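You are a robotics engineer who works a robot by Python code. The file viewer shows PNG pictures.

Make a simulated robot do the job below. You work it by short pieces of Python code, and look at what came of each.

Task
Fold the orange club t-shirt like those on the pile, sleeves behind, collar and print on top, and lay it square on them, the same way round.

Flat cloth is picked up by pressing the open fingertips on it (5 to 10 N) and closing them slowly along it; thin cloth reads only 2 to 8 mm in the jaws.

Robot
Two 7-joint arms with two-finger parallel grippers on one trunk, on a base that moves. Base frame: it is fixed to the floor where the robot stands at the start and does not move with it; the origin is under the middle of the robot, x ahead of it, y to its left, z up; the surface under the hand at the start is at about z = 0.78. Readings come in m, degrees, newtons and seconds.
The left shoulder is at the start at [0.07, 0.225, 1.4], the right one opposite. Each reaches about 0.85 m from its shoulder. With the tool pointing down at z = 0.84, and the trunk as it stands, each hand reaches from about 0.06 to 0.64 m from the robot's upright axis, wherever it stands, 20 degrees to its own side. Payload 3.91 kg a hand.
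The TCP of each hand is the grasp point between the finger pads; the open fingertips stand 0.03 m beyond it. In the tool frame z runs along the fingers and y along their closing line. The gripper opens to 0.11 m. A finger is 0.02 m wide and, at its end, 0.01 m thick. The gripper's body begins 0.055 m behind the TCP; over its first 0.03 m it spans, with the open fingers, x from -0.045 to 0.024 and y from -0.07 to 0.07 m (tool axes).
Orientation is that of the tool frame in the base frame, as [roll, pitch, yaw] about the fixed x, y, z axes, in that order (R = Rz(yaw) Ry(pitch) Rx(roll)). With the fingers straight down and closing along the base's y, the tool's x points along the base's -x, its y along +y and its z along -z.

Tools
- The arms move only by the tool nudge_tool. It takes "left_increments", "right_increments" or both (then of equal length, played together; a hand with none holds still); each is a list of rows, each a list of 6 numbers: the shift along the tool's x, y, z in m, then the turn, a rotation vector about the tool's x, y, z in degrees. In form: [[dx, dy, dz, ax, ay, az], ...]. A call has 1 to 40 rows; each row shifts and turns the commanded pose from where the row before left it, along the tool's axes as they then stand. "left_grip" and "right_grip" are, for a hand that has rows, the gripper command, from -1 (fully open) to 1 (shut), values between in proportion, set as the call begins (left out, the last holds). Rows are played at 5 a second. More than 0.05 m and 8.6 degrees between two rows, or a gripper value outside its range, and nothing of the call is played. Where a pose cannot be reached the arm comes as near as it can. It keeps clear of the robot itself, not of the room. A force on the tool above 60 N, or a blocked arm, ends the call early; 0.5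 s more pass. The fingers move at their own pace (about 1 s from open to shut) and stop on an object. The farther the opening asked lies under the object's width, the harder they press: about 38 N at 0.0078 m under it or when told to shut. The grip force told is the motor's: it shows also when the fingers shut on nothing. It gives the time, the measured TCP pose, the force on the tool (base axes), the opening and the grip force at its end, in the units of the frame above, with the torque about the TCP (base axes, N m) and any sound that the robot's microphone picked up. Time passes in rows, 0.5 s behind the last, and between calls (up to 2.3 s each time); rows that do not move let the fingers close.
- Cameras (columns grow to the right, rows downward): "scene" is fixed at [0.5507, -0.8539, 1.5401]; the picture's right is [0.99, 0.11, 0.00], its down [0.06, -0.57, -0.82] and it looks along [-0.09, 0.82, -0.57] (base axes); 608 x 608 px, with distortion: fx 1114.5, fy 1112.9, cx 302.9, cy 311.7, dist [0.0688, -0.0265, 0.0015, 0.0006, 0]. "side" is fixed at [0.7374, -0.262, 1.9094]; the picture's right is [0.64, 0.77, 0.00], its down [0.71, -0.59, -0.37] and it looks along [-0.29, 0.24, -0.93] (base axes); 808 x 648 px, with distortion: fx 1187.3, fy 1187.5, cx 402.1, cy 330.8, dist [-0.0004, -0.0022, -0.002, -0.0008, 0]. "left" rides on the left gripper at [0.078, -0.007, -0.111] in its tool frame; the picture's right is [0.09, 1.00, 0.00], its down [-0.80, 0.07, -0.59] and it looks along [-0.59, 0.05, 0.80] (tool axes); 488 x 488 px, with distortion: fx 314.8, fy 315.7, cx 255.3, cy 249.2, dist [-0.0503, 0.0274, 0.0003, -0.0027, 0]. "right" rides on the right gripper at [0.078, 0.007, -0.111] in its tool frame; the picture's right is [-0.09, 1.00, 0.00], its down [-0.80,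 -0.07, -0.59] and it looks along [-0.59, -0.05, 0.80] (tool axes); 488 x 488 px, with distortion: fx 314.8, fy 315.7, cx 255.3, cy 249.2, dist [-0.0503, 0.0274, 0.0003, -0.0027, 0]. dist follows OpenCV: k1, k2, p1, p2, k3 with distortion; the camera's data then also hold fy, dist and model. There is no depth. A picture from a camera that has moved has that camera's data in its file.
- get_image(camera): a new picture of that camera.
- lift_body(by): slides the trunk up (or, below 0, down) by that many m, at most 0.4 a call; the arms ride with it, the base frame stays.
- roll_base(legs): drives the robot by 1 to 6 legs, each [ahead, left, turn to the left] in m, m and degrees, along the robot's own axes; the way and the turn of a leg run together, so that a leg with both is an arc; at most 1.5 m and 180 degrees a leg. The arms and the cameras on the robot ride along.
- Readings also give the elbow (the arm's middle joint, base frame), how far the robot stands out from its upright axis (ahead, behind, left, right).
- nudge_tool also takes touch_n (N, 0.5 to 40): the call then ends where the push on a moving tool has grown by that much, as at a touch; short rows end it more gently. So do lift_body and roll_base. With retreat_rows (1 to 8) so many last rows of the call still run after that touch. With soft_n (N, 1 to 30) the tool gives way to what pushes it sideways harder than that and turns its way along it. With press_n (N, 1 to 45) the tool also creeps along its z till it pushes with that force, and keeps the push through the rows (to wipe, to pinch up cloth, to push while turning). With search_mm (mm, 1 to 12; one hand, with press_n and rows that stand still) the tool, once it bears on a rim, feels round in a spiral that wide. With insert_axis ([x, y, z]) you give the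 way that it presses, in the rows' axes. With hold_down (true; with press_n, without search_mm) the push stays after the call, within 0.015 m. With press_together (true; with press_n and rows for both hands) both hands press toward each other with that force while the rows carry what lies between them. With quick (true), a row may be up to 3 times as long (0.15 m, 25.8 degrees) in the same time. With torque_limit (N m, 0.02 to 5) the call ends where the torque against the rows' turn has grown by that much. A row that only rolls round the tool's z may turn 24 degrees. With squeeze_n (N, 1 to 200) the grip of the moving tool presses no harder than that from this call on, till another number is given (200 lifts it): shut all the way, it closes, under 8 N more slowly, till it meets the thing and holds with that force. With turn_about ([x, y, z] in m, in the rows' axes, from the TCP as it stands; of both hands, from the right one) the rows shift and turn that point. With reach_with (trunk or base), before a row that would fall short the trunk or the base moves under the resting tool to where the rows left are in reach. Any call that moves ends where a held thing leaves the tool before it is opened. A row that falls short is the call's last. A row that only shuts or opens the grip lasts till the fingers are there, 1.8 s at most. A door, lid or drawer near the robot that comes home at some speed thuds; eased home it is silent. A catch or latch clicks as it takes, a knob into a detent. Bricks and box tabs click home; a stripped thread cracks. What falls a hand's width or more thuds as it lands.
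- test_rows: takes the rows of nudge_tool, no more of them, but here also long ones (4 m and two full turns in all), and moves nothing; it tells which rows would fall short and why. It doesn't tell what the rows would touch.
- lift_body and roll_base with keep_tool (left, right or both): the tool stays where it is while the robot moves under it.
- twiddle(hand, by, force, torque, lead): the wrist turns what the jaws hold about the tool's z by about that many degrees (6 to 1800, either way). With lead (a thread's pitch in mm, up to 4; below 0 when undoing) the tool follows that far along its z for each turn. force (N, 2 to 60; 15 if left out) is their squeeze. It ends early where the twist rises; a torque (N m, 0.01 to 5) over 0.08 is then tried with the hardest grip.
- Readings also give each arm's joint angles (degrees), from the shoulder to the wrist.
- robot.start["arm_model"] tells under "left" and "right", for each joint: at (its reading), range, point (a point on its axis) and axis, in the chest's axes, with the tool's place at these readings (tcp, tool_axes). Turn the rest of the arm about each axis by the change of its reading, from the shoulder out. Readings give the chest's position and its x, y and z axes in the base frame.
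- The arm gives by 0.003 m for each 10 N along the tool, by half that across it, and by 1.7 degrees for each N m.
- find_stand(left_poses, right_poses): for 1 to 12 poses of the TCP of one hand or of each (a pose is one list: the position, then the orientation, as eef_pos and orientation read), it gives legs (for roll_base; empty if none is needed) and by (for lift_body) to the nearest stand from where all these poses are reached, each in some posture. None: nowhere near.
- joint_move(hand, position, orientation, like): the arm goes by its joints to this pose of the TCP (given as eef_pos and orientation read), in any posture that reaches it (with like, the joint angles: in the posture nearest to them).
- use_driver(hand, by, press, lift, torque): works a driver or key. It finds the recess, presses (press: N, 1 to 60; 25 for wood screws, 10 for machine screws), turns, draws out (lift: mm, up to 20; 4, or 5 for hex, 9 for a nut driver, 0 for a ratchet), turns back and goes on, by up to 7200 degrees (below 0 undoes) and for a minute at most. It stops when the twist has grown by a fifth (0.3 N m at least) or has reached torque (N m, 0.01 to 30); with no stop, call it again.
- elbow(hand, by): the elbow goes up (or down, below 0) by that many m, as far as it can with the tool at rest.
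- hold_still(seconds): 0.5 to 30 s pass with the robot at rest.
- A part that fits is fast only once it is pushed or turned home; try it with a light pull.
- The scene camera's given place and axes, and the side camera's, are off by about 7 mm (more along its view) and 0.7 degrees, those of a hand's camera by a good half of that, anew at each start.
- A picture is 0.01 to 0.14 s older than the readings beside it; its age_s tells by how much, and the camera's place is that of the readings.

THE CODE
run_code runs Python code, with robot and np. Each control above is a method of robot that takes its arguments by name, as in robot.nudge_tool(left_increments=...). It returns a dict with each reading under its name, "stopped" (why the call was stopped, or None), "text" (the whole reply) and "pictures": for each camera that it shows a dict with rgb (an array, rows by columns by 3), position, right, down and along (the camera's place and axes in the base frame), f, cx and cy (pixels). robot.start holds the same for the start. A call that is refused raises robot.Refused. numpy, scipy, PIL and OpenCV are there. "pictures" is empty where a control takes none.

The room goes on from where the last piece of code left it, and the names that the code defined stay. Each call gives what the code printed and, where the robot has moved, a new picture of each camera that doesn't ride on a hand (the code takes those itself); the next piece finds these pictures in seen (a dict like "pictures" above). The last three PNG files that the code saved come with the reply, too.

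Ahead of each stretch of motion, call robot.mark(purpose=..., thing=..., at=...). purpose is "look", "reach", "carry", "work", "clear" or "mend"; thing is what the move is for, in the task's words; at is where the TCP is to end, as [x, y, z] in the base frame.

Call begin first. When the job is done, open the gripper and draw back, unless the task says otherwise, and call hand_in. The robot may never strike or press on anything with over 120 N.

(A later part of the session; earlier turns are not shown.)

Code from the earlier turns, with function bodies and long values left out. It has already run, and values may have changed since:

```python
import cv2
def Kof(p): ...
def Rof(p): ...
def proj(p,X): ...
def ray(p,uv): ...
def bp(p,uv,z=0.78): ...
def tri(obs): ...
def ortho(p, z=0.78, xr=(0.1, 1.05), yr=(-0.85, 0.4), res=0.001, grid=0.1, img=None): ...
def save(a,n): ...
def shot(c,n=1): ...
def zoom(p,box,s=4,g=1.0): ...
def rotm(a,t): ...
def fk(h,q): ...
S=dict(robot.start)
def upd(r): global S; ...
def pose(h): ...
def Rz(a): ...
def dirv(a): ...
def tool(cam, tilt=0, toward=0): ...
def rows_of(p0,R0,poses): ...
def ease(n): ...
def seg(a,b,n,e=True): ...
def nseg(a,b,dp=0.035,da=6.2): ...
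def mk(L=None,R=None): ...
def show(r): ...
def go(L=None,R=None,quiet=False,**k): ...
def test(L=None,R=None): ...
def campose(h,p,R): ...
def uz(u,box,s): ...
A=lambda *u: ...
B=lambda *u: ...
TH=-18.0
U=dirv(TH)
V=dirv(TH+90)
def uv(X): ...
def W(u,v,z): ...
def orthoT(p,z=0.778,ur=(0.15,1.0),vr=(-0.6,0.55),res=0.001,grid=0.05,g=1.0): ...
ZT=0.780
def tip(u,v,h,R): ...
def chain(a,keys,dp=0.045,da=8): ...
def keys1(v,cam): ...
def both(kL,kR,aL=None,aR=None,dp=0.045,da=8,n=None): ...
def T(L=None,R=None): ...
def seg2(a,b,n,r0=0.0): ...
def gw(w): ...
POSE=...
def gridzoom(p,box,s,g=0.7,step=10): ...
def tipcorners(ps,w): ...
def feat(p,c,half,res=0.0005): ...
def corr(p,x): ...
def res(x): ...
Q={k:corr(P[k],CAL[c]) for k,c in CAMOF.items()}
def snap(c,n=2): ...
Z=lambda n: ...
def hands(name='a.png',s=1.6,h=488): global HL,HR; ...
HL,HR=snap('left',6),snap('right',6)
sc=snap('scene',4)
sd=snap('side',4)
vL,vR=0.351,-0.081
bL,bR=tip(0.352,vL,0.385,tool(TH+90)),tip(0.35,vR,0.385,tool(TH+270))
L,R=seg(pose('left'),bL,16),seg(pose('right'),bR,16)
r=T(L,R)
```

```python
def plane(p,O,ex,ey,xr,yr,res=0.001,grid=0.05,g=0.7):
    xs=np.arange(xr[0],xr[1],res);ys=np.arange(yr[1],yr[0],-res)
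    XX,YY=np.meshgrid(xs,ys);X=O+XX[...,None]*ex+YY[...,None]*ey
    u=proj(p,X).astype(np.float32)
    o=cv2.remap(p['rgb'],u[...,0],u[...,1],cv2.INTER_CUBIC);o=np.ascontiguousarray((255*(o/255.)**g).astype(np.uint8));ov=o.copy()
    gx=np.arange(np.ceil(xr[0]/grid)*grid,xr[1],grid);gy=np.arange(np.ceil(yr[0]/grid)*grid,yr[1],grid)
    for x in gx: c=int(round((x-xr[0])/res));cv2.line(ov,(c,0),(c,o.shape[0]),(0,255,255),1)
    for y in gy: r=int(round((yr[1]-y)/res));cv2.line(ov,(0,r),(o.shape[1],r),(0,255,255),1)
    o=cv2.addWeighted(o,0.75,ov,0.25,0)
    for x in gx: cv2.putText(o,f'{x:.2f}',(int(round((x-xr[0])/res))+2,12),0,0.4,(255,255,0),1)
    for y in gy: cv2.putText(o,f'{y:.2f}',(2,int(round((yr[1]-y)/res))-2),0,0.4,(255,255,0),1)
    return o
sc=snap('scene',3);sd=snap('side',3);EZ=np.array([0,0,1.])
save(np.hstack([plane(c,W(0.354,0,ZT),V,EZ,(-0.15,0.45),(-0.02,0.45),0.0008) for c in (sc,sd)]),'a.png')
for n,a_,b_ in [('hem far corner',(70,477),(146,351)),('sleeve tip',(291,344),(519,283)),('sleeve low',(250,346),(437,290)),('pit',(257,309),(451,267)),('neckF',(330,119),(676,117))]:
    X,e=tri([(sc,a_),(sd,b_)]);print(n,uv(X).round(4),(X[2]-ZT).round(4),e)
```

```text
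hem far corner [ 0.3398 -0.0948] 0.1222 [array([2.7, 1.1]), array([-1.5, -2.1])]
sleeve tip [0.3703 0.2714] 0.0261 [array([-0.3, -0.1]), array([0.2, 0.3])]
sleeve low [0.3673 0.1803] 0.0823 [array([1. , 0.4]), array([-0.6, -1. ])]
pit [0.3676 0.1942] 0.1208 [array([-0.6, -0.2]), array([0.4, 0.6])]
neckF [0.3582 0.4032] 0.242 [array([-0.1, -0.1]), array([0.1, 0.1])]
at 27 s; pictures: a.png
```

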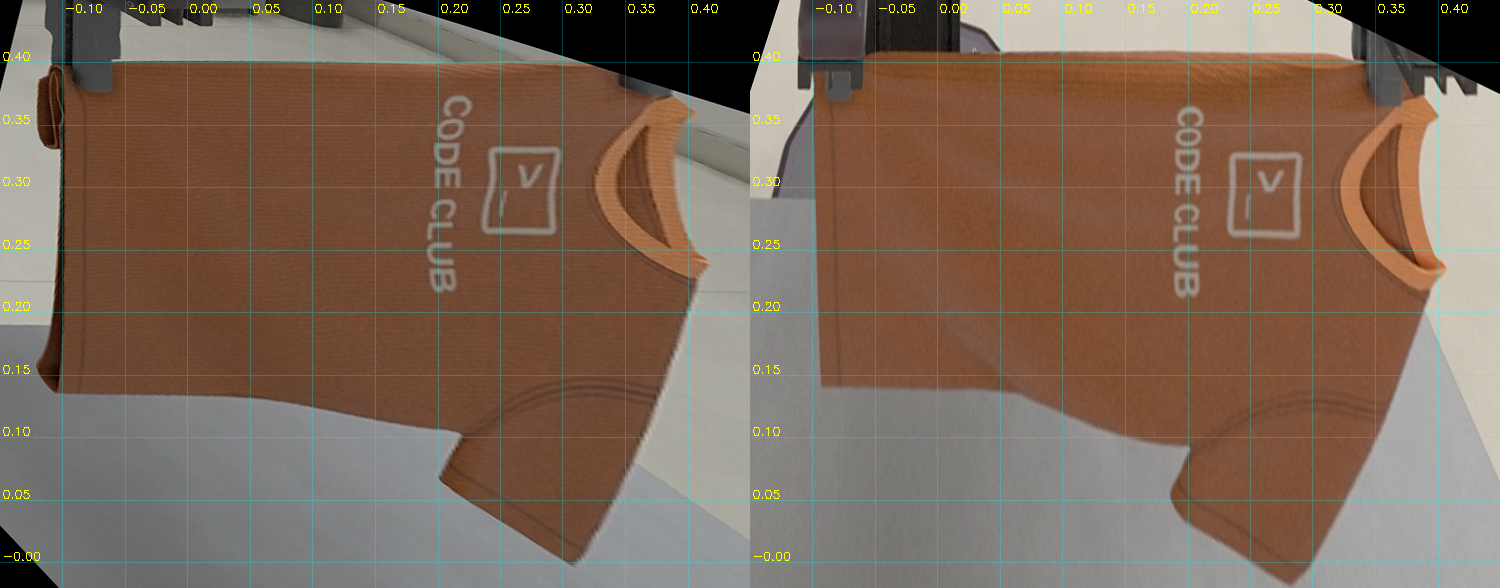

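```python
from scipy.interpolate import PchipInterpolator
def curve(keys,n,e=True):
    K=np.array(keys,float);d=np.r_[0,np.cumsum(np.linalg.norm(np.diff(K[:,:2],axis=0),axis=1))];d/=d[-1]
    t=np.arange(1,n+1)/n
    ts=(0.25*t+0.75*(0.5-0.5*np.cos(np.pi*t))) if e else t
    return PchipInterpolator(d,K,axis=0)(ts)
def pair(K,duL=0.0):
    return [tip(u+duL,vL,h,tool(TH+90,t,TH)) for u,h,t in K],[tip(u,vR,h,tool(TH+270,t,TH)) for u,h,t in K]
k1=[(0.351,0.385,0),(0.40,0.36,2),(0.47,0.31,5),(0.55,0.245,9),(0.62,0.185,14)]
k2=[(0.62,0.185,14),(0.56,0.175,18),(0.47,0.10,28),(0.39,0.015,35)]
L1,R1=pair(curve(k1,18));L2,R2=pair(curve(k2,14))
r=T(L1+L2,R1+R2)
```

```text
every row is in reach
at 27 s; pictures: scene, side
```

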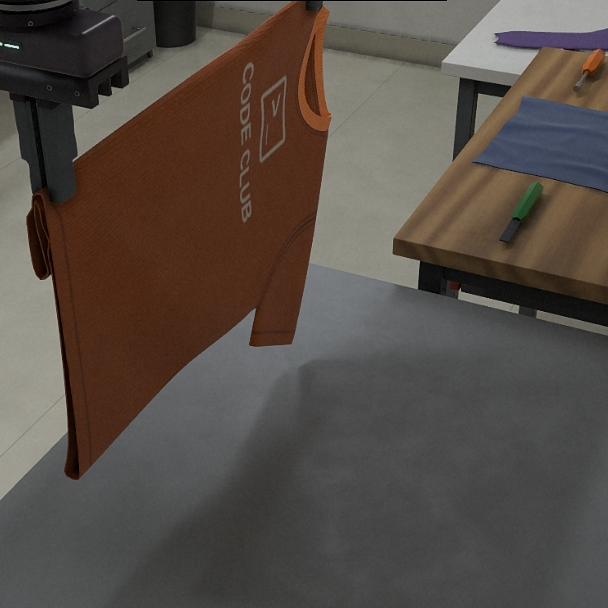

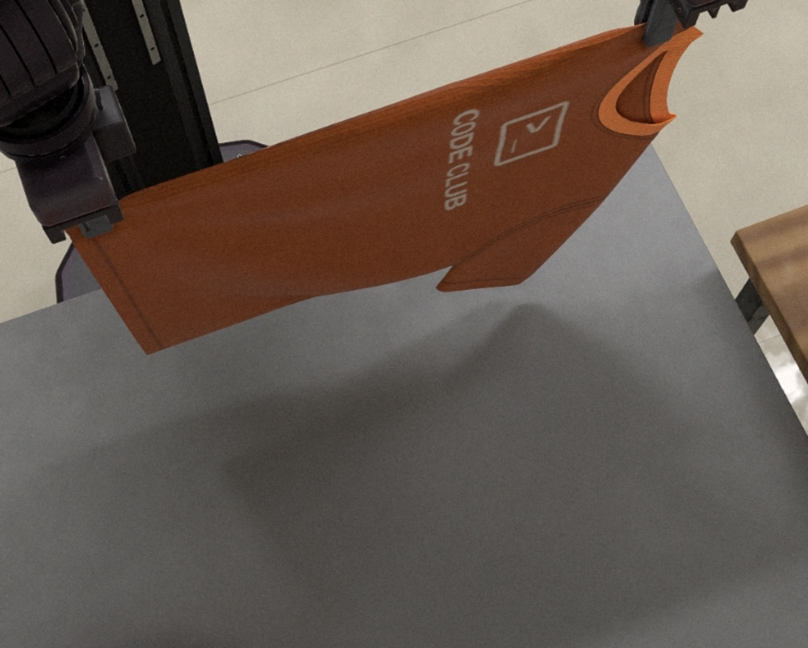

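```python
robot.mark(purpose='work',thing='orange club t-shirt: lay the far sleeve and side face down',at=L1[-1][0].tolist())
go(L1,R1)
hands(h=340)
```

```text
stopped: None
time: 31.1
left_eef_pos: [0.6928, 0.1469, 0.9941]
left_orientation: [166.1, -0.2, 72.2]
left_contact_force: [-0.8, -1.0, 0.0]
left_torque: [-0.31, 0.01, 0.04]
left_grip_width: 0.0041
left_gripper_force: 28.4
left_joint angles: [85.6, 7.4, -126.7, 38.7, -47.3, 19.0, 26.7]
left_elbow: [0.368, 0.248, 1.364]
right_eef_pos: [0.5584, -0.2678, 0.9962]
right_orientation: [-166.0, 0.0, -108.1]
right_contact_force: [0.7, 1.8, 1.5]
right_torque: [0.14, 0.16, -0.06]
right_grip_width: 0.0031
right_gripper_force: 37.6
right_joint angles: [93.5, 41.1, -123.4, 86.9, -52.8, -8.6, 64.0]
right_elbow: [0.307, -0.41, 1.403]
left joints allow a turn about the tool's z of: [210.0, -330.0]
right joints allow a turn about the tool's z of: [120.0, -240.0]
robot x, y, heading: [-0.0002, 0.0006, -0.2]
chest position: [0.0077, -0.0012, 1.3989]
at 31 s; pictures: scene, side, a.png
```

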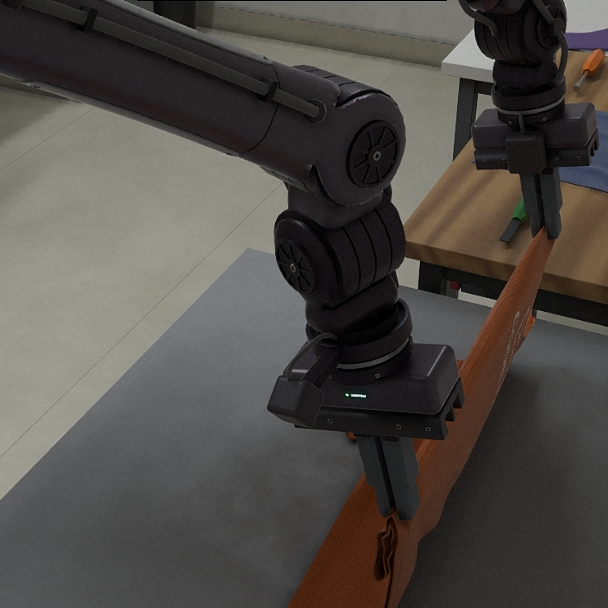

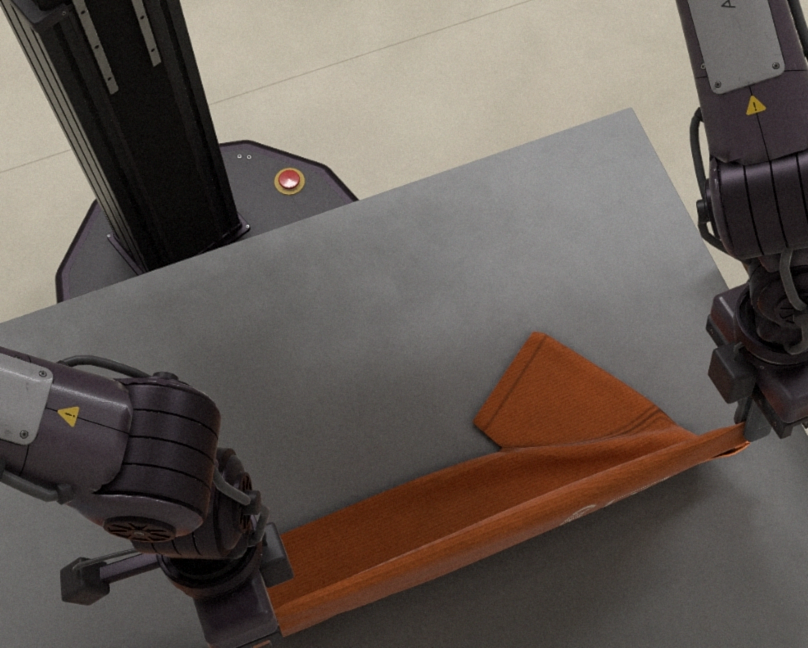

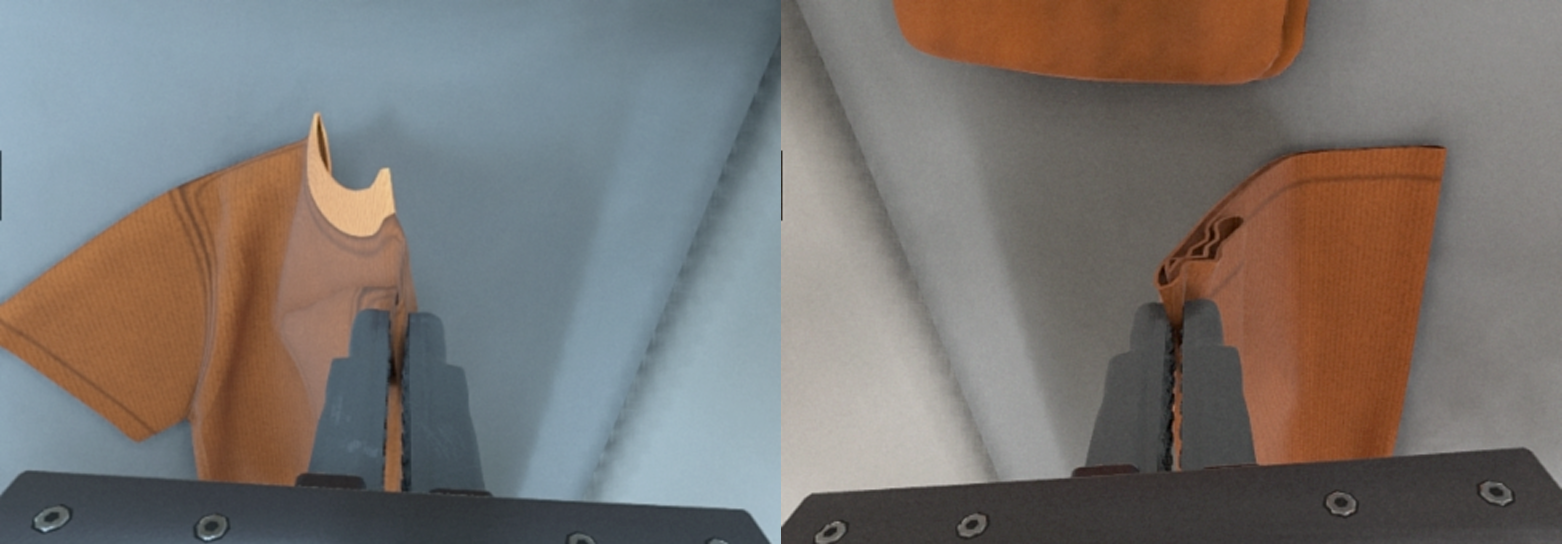

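```python
sc=snap('scene',3);sd=snap('side',3);HL,HR=snap('left',3),snap('right',3)
save(orthoT(sd,0.784,(0.3,0.75),(-0.2,0.5),0.0006,g=0.7),'a.png')
save(np.hstack([orthoT(HL,0.784,(0.3,0.75),(0.1,0.5),0.0006,g=0.8),orthoT(HR,0.784,(0.3,0.75),(-0.2,0.2),0.0006,g=0.8)]),'b.png')
save(zoom(sc,(250,200,608,608),2.5,0.6),'c.png')
```

```text
at 32 s; pictures: a.png, b.png, c.png
```

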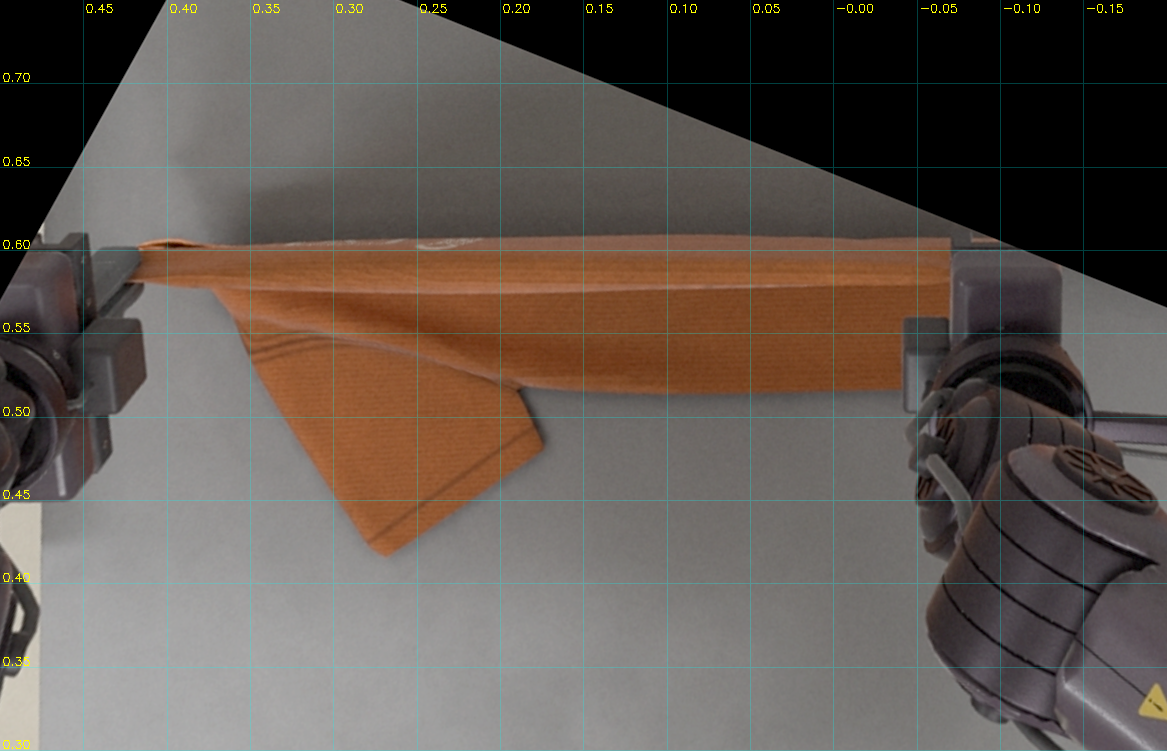

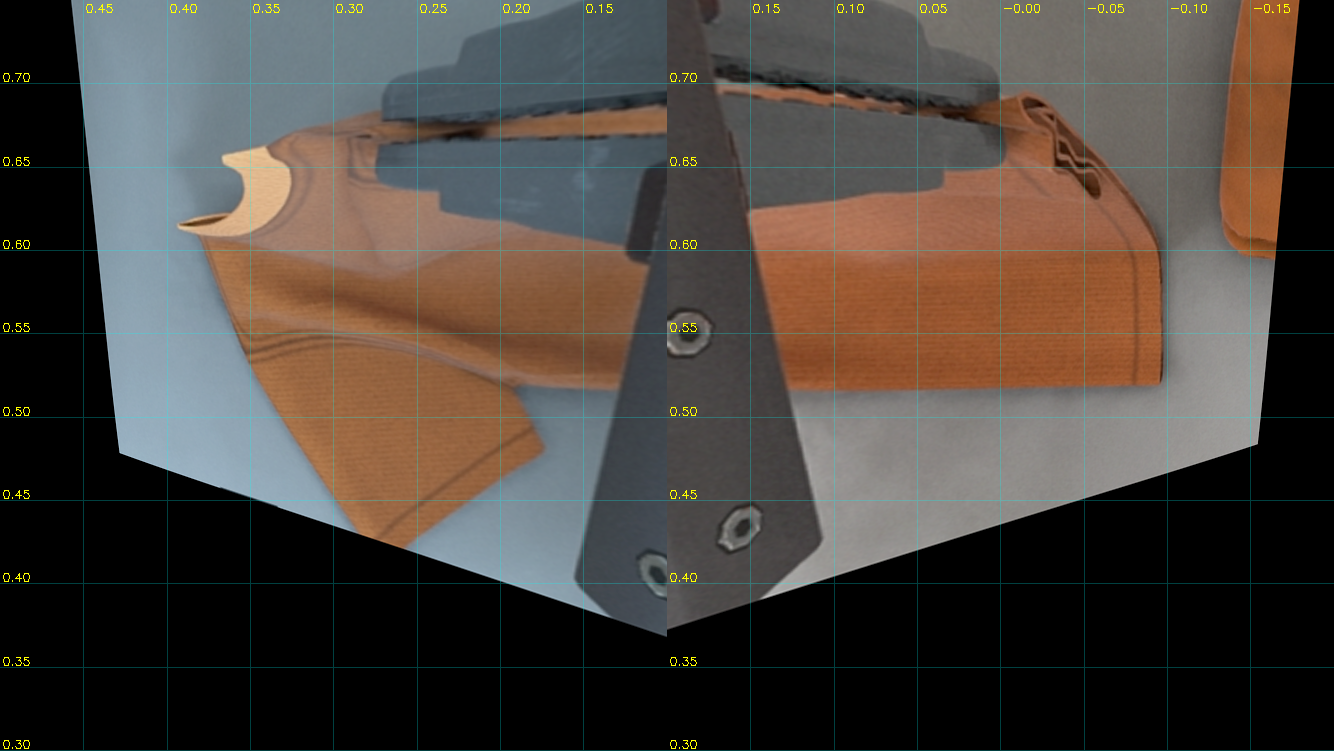

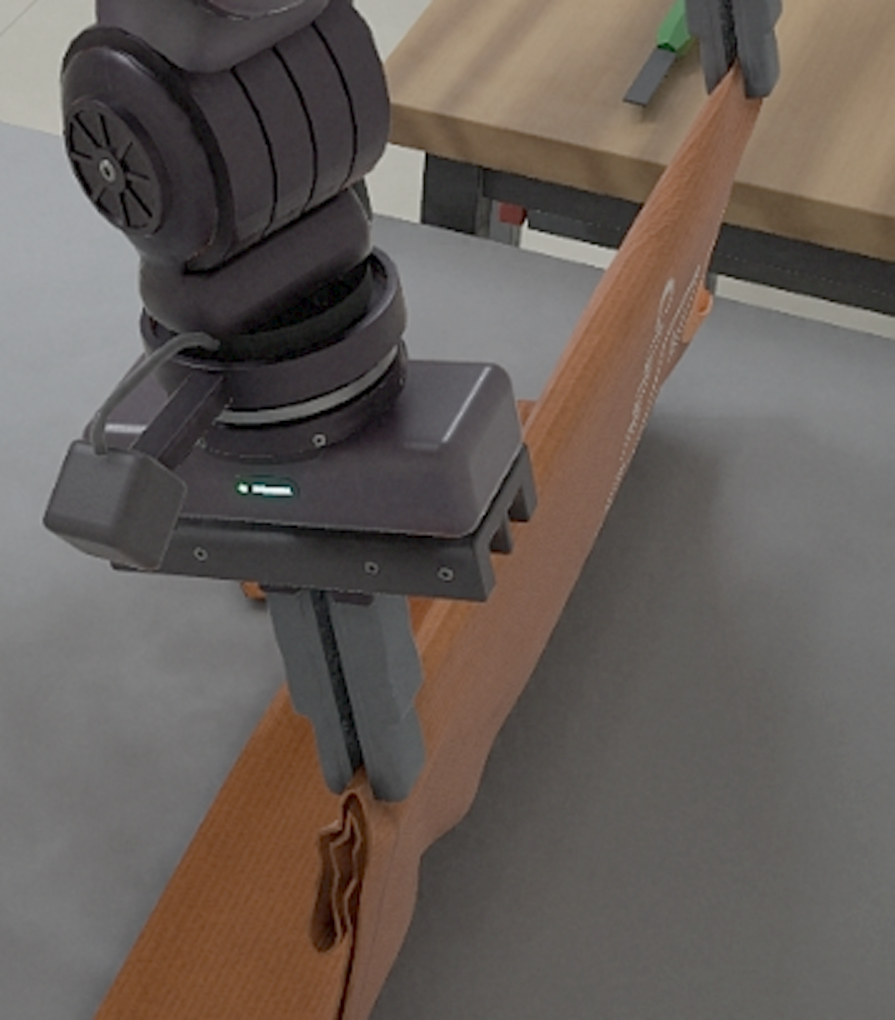

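```python
k2=[(0.62,0.185,14),(0.59,0.17,17),(0.55,0.143,22),(0.49,0.088,30),(0.44,0.042,35)]
L2,R2=pair(curve(k2,15))
robot.mark(purpose='work',thing='orange club t-shirt: fold the body face up over both sleeves',at=tip(0.42,vL,0.018,tool(TH+90,35,TH))[0].tolist())
go(L2,R2)
hands(h=340)
sd=snap('side',3)
save(orthoT(sd,0.79,(0.3,0.75),(-0.2,0.5),0.0006,g=0.7),'b.png')
```

```text
stopped: None
time: 35.8
left_eef_pos: [0.5107, 0.2032, 0.8462]
left_orientation: [144.9, -0.1, 72.2]
left_contact_force: [-0.1, 0.4, 0.1]
left_torque: [-0.27, 0.43, 0.04]
left_grip_width: 0.0041
left_gripper_force: 27.9
left_joint angles: [62.8, 43.2, -121.9, 84.3, -1.4, -24.9, 9.1]
left_elbow: [0.27, 0.418, 1.285]
right_eef_pos: [0.3773, -0.2073, 0.8453]
right_orientation: [-144.8, 0.1, -108.0]
right_contact_force: [-0.2, 1.2, 1.8]
right_torque: [0.0, 0.22, 0.03]
right_grip_width: 0.0031
right_gripper_force: 37.8
right_joint angles: [64.1, 38.5, -134.2, 102.0, -9.9, -62.9, 56.6]
right_elbow: [0.283, -0.4, 1.281]
left joints allow a turn about the tool's z of: [200.0, -280.0]
right joints allow a turn about the tool's z of: [260.0, -260.0]
robot x, y, heading: [-0.0002, 0.0006, -0.2]
chest position: [0.0053, 0.0002, 1.3997]
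at 36 s; pictures: scene, side, a.png, b.png
```

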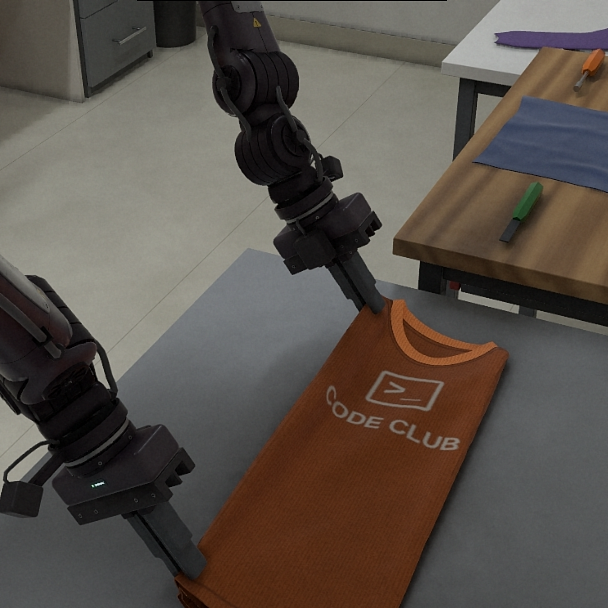

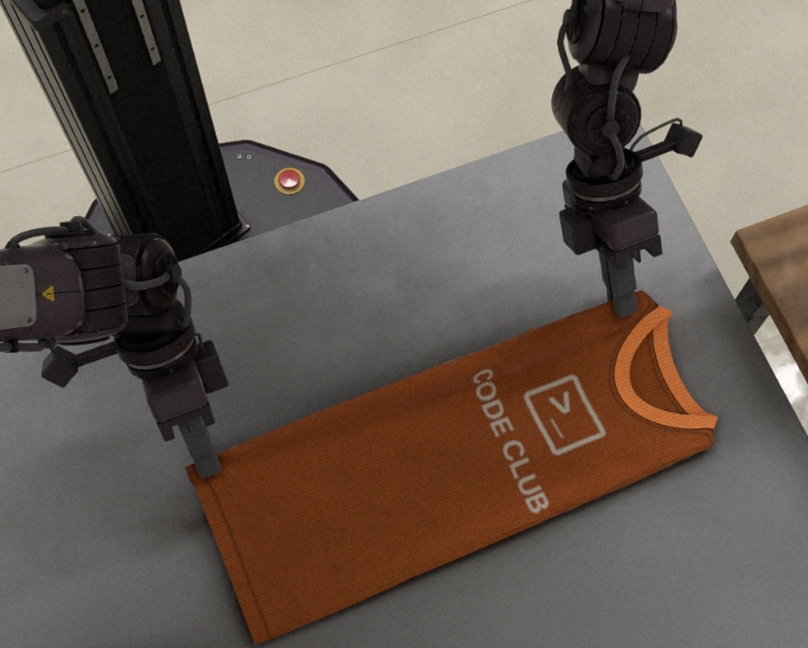

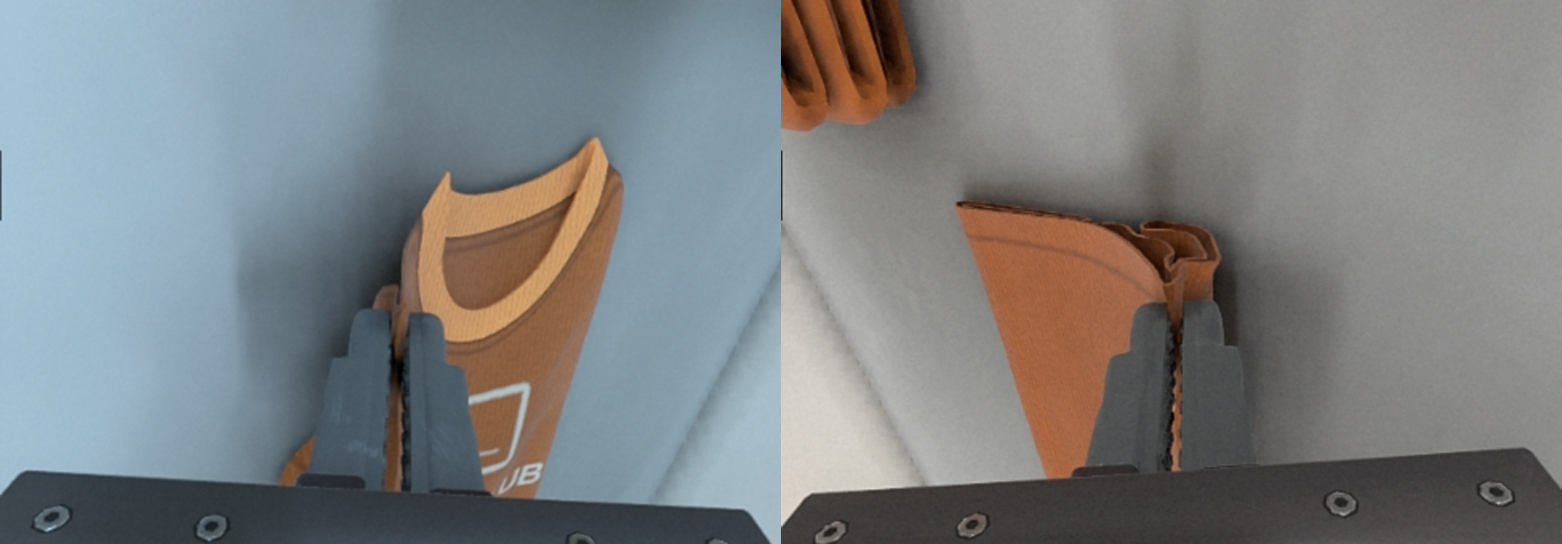

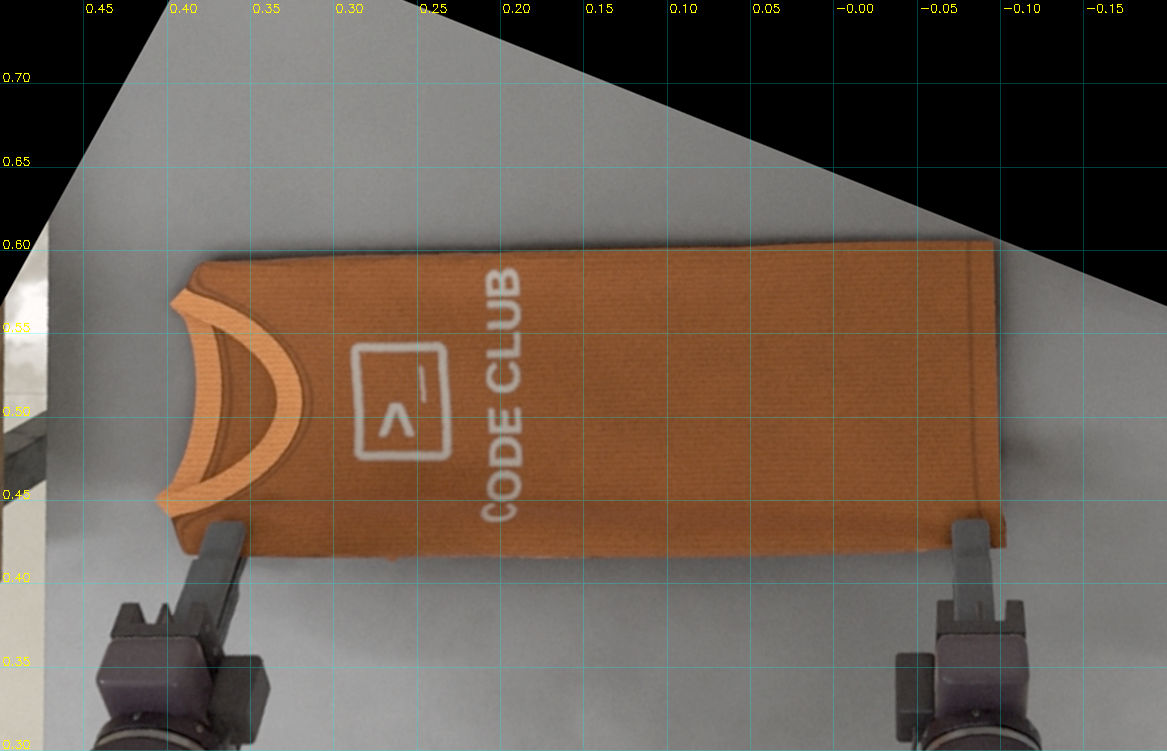

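```python
bL,bR=tip(0.408,vL,0.016,tool(TH+90,38,TH)),tip(0.417,vR,0.016,tool(TH+270,38,TH))
go(seg(pose('left'),bL,5),seg(pose('right'),bR,5))
hands(h=340)
sd=snap('side',3)
save(orthoT(sd,0.79,(0.3,0.75),(-0.2,0.5),0.0006,g=0.7),'b.png')
```

```text
stopped: None
time: 37.2
left_eef_pos: [0.4796, 0.2131, 0.8202]
left_orientation: [142.2, 0.0, 72.1]
left_contact_force: [0.4, 0.6, -0.6]
left_torque: [-0.16, 0.17, -0.03]
left_grip_width: 0.0041
left_gripper_force: 28.4
left_joint angles: [56.4, 44.4, -122.9, 83.3, 9.2, -25.4, 3.5]
left_elbow: [0.252, 0.423, 1.266]
right_eef_pos: [0.3545, -0.1995, 0.82]
right_orientation: [-141.9, -0.3, -108.0]
right_contact_force: [-0.9, 0.5, 1.4]
right_torque: [0.0, 0.19, 0.12]
right_grip_width: 0.0031
right_gripper_force: 38.2
right_joint angles: [60.6, 32.2, -139.5, 97.9, -2.7, -67.5, 57.4]
right_elbow: [0.29, -0.374, 1.258]
left joints allow a turn about the tool's z of: [190.0, -280.0]
right joints allow a turn about the tool's z of: [260.0, -250.0]
robot x, y, heading: [-0.0002, 0.0006, -0.2]
chest position: [0.0047, 0.0006, 1.3996]
at 37 s; pictures: scene, side, a.png, b.png
```

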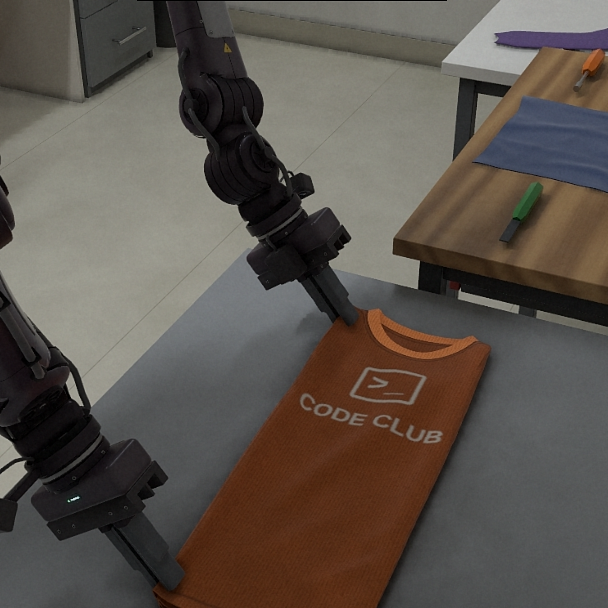

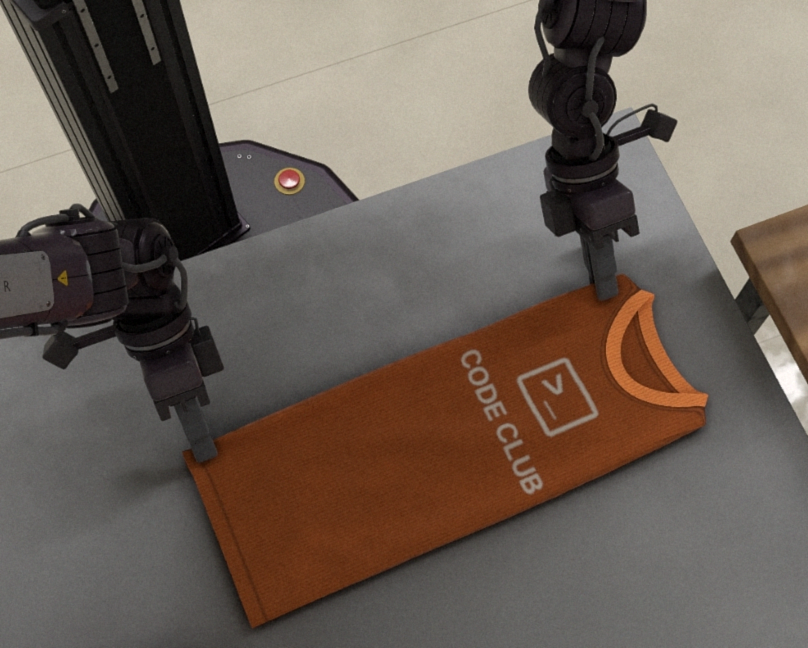

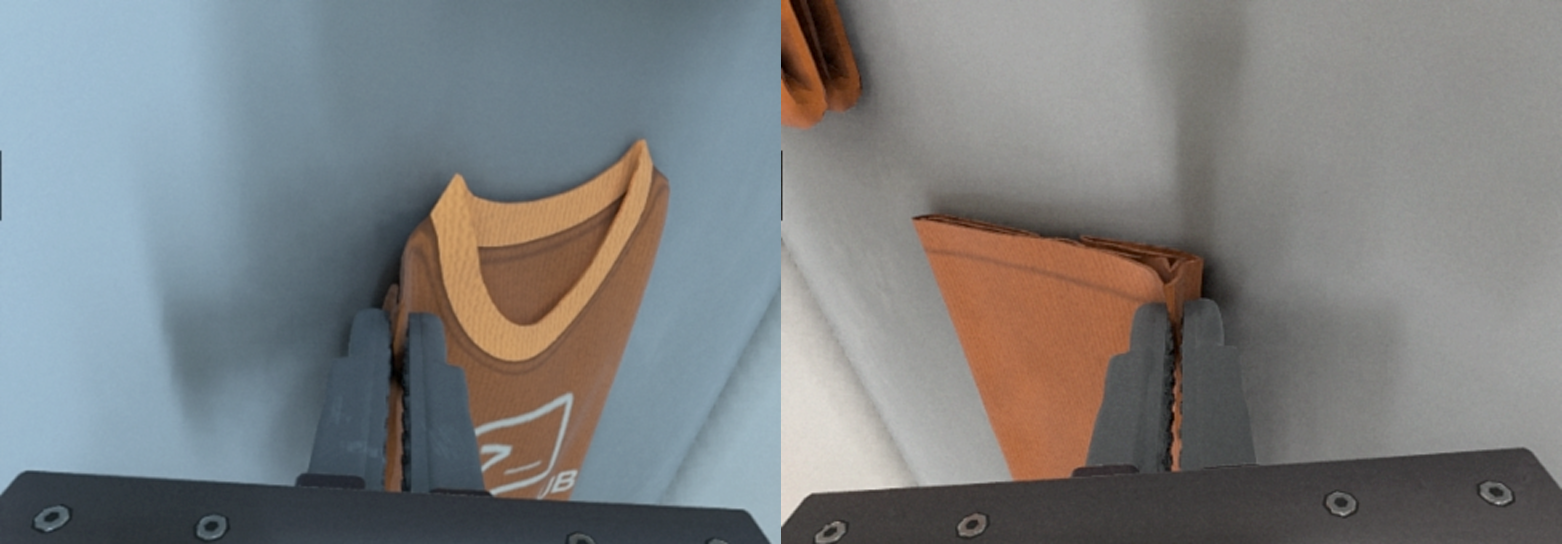

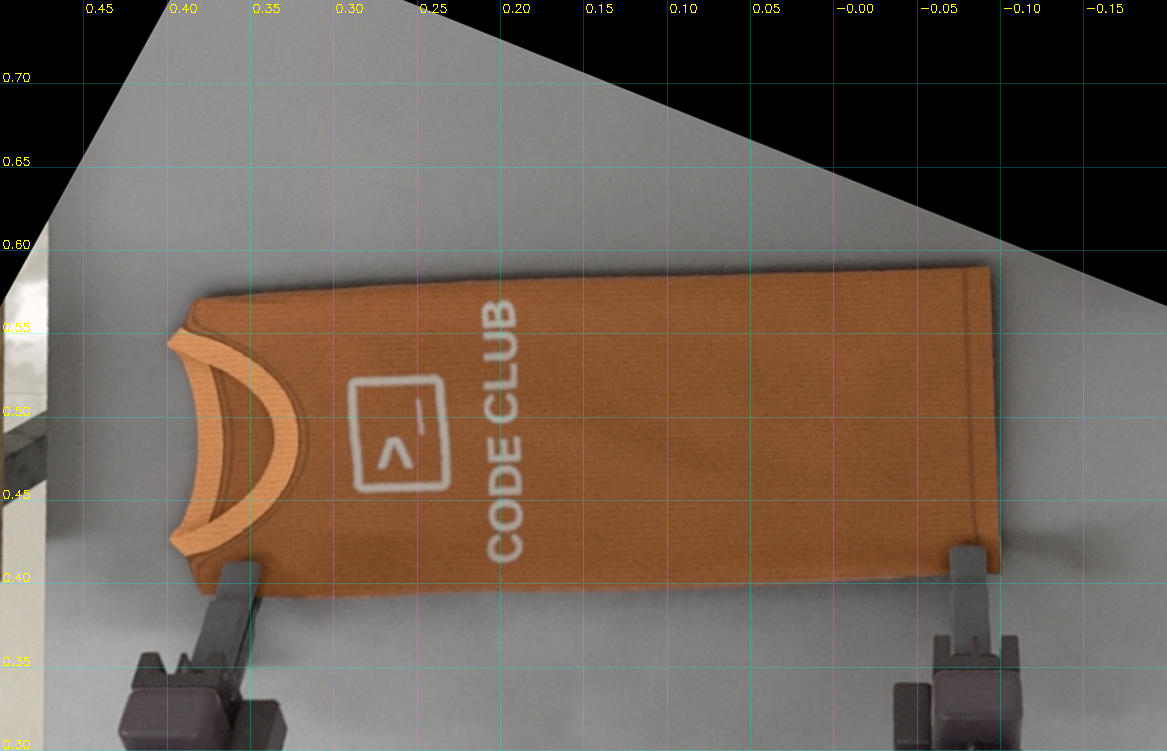

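```python
sc=snap('scene',5);sd=snap('side',5);HL,HR=snap('left',4),snap('right',4)
save(zoom(sc,(240,290,510,520),5,0.6),'a.png')
save(np.vstack([zoom(HL,(210,70,440,330),3,0.7)[:, :690],zoom(HR,(70,110,300,220),3,0.6)]),'b.png')
def stereo(pa,pb,pts,zs=np.arange(0.775,0.86,0.001),half=0.008):
    out=[];g=np.arange(-half,half+1e-6,0.001);GU,GV=np.meshgrid(g,g)
    ia=cv2.GaussianBlur(pa['rgb'][...,2].astype(np.float32),(0,0),0.7);ib=cv2.GaussianBlur(pb['rgb'][...,2].astype(np.float32),(0,0),0.7)
    for (u,v) in pts:
        best=(-2,0)
        for z in zs:
            X=(u+GU)[...,None]*U+(v+GV)[...,None]*V+np.array([0,0,z])
            a=proj(pa,X).astype(np.float32);b=proj(pb,X).astype(np.float32)
            a=cv2.remap(ia,a[...,0],a[...,1],1).ravel();b=cv2.remap(ib,b[...,0],b[...,1],1).ravel()
            c=np.corrcoef(a,b)[0,1]
            if c>best[0]: best=(c,z)
        out.append((round(u,3),round(v,3),round(best[1],3),round(best[0],2)))
    return out
print(stereo(sd,sc,[(u,0.2) for u in np.arange(0.42,0.57,0.015)],np.arange(0.78,0.815,0.001),0.011))
print(stereo(sd,sc,[(0.46,0.235),(0.52,0.235),(0.46,0.285),(0.52,0.285),(0.475,0.262),(0.49,0.325)],np.arange(0.78,0.815,0.001),0.011))
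```

```text
[(np.float64(0.42), 0.2, np.float64(0.797), np.float64(0.7)), (np.float64(0.435), 0.2, np.float64(0.792), np.float64(0.92)), (np.float64(0.45), 0.2, np.float64(0.792), np.float64(0.99)), (np.float64(0.465), 0.2, np.float64(0.791), np.float64(0.99)), (np.float64(0.48), 0.2, np.float64(0.792), np.float64(0.95)), (np.float64(0.495), 0.2, np.float64(0.798), np.float64(0.78)), (np.float64(0.51), 0.2, np.float64(0.798), np.float64(0.96)), (np.float64(0.525), 0.2, np.float64(0.794), np.float64(0.88)), (np.float64(0.54), 0.2, np.float64(0.791), np.float64(0.95)), (np.float64(0.555), 0.2, np.float64(0.793), np.float64(0.84))]
[(0.46, 0.235, np.float64(0.791), np.float64(1.0)), (0.52, 0.235, np.float64(0.799), np.float64(0.98)), (0.46, 0.285, np.float64(0.791), np.float64(0.99)), (0.52, 0.285, np.float64(0.798), np.float64(0.99)), (0.475, 0.262, np.float64(0.791), np.float64(0.95)), (0.49, 0.325, np.float64(0.793), np.float64(0.86))]
at 37 s; pictures: a.png, b.png
```

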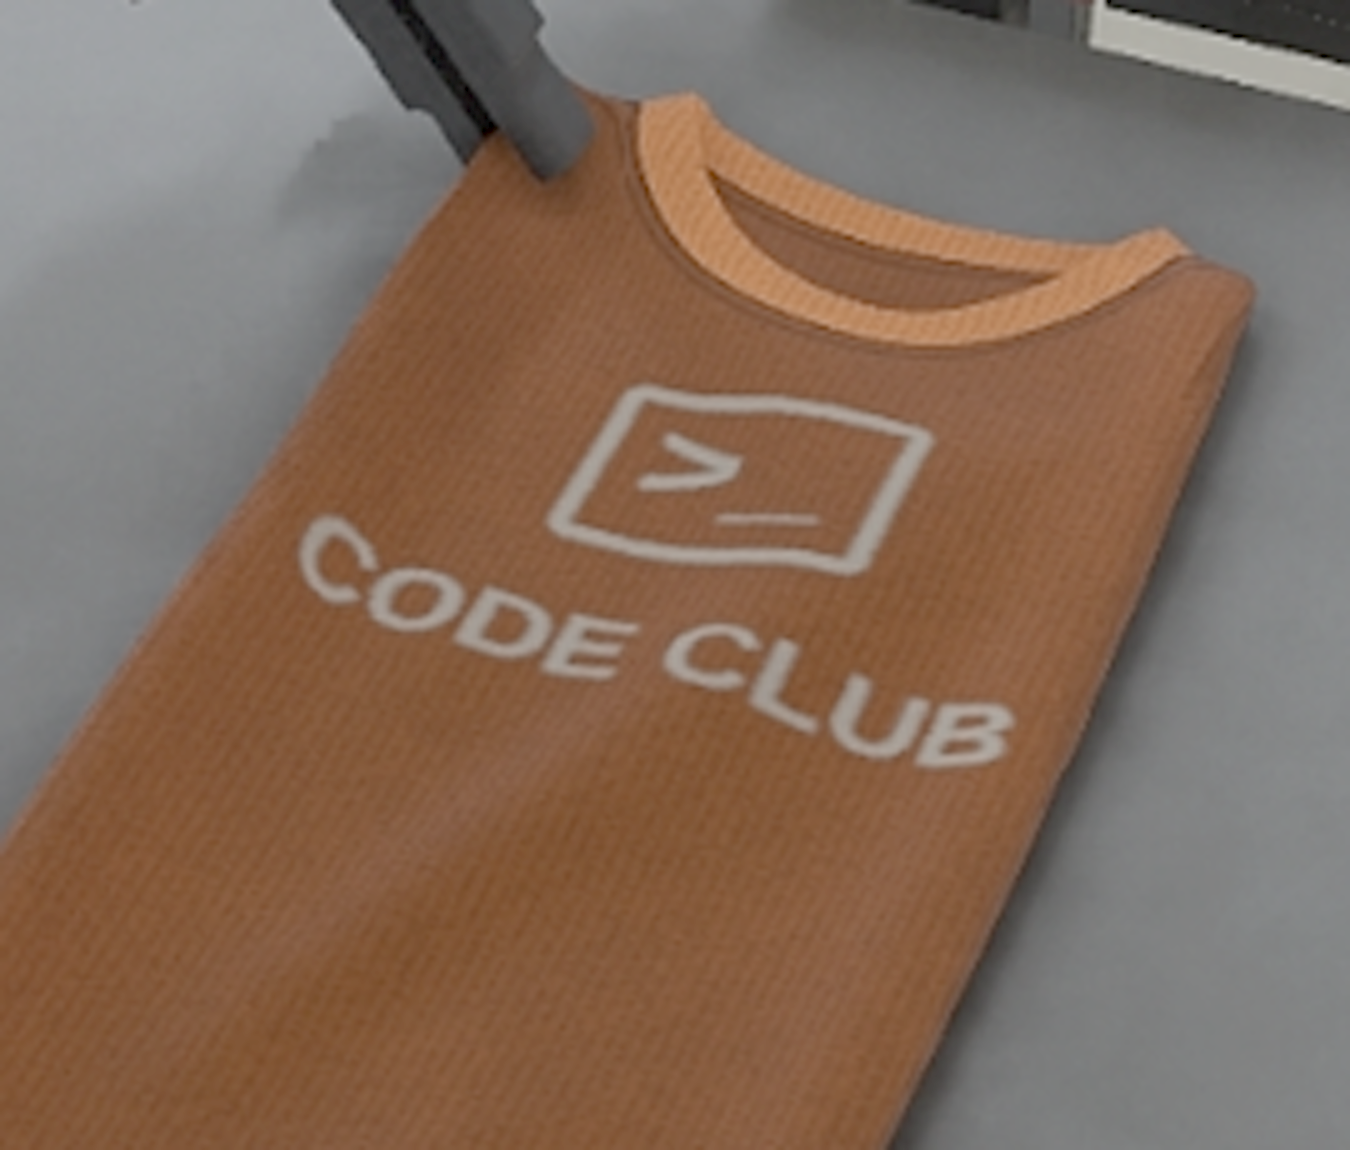

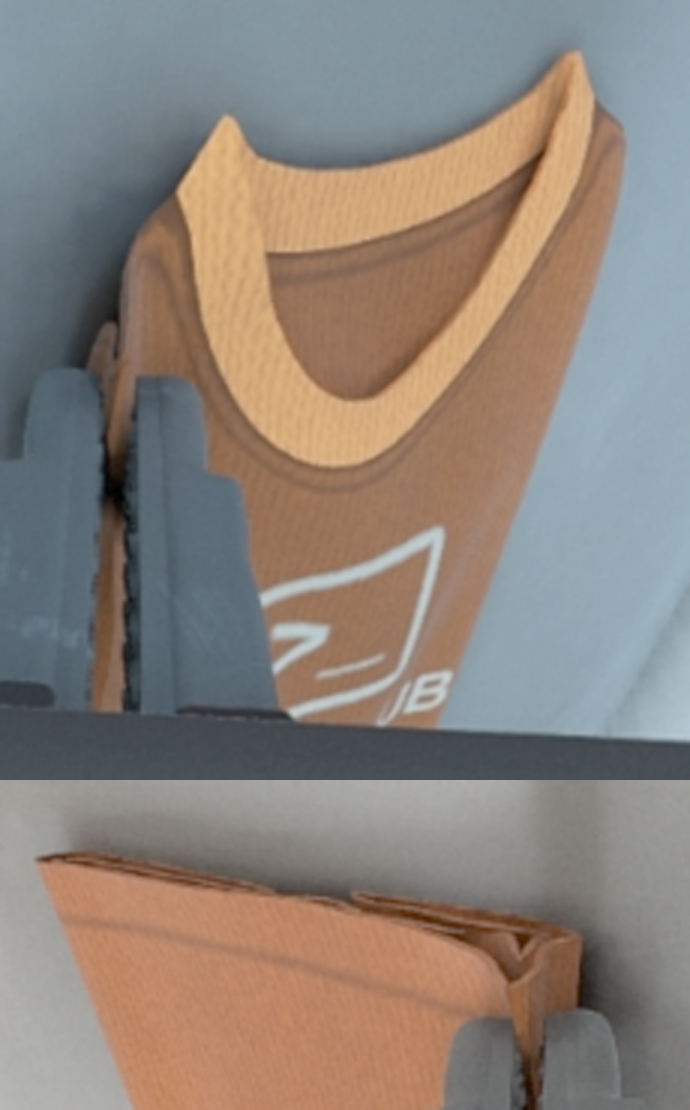

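```python
print('wall foot',uv(bp(Q['r1'],[B(400,666),B(700,676),B(1000,686),B(1200,692)],0.779)).round(3).tolist())
print('table right edge',uv(bp(Q['r1'],[B(10,120),B(90,290),B(205,540)],0.779)).round(3).tolist())
# camera outline on the hands
im=np.ascontiguousarray(zoom(sd,(520,0,760,330),3.5,0.5))
p,R=pose('left')
for x in (0.078,0.1,0.12):
    for z in (-0.111,-0.14):
        q=proj(sd,p+R@np.array([x,-0.007,z]));cv2.circle(im,(int((q[0]-520+.5)*3.5),int((q[1]+.5)*3.5)),4,(0,255,0),-1)
save(im,'a.png')
im=np.ascontiguousarray(zoom(Q['scene'],(0,100,260,460),3,0.5));p,R=POSE['right']
for x in (-0.05,0,0.05,0.078,0.1,0.12):
    for z in (-0.111,-0.14,-0.19,-0.265):
        q=proj(Q['scene'],p+R@np.array([x,0.007,z]));cv2.circle(im,(int((q[0]+.5)*3),int((q[1]-100+.5)*3)),4,(0,255,0),-1)
save(im,'b.png')
for z in (0.25,0.28,0.3): print(z,bp(Q['side2'],[(237,224),(146,271),(247,228),(107,238),(290,180),(246,140),(325,166),(96,200),(56,272)],z).round(3).tolist())
print(S['stands out'])
```

```text
wall foot [[0.899, -0.443], [0.902, -0.227], [0.906, -0.009], [0.908, 0.138]]
table right edge [[0.558, -0.536], [0.631, -0.539], [0.787, -0.543]]
0.25 [[-0.072, 0.079, 0.25], [-0.097, -0.077, 0.25], [-0.057, 0.087, 0.25], [-0.182, -0.09, 0.25], [-0.081, 0.19, 0.25], [-0.183, 0.18, 0.25], [-0.065, 0.248, 0.25], [-0.247, -0.066, 0.25], [-0.184, -0.183, 0.25]]
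0.28 [[-0.058, 0.073, 0.28], [-0.082, -0.08, 0.28], [-0.043, 0.08, 0.28], [-0.165, -0.093, 0.28], [-0.066, 0.182, 0.28], [-0.167, 0.172, 0.28], [-0.051, 0.239, 0.28], [-0.23, -0.069, 0.28], [-0.167, -0.185, 0.28]]
0.3 [[-0.048, 0.068, 0.3], [-0.072, -0.082, 0.3], [-0.033, 0.076, 0.3], [-0.154, -0.096, 0.3], [-0.056, 0.176, 0.3], [-0.156, 0.167, 0.3], [-0.041, 0.232, 0.3], [-0.218, -0.072, 0.3], [-0.156, -0.186, 0.3]]
[0.51, 0.26, 0.5, 0.45]
at 37 s; pictures: a.png, b.png
```

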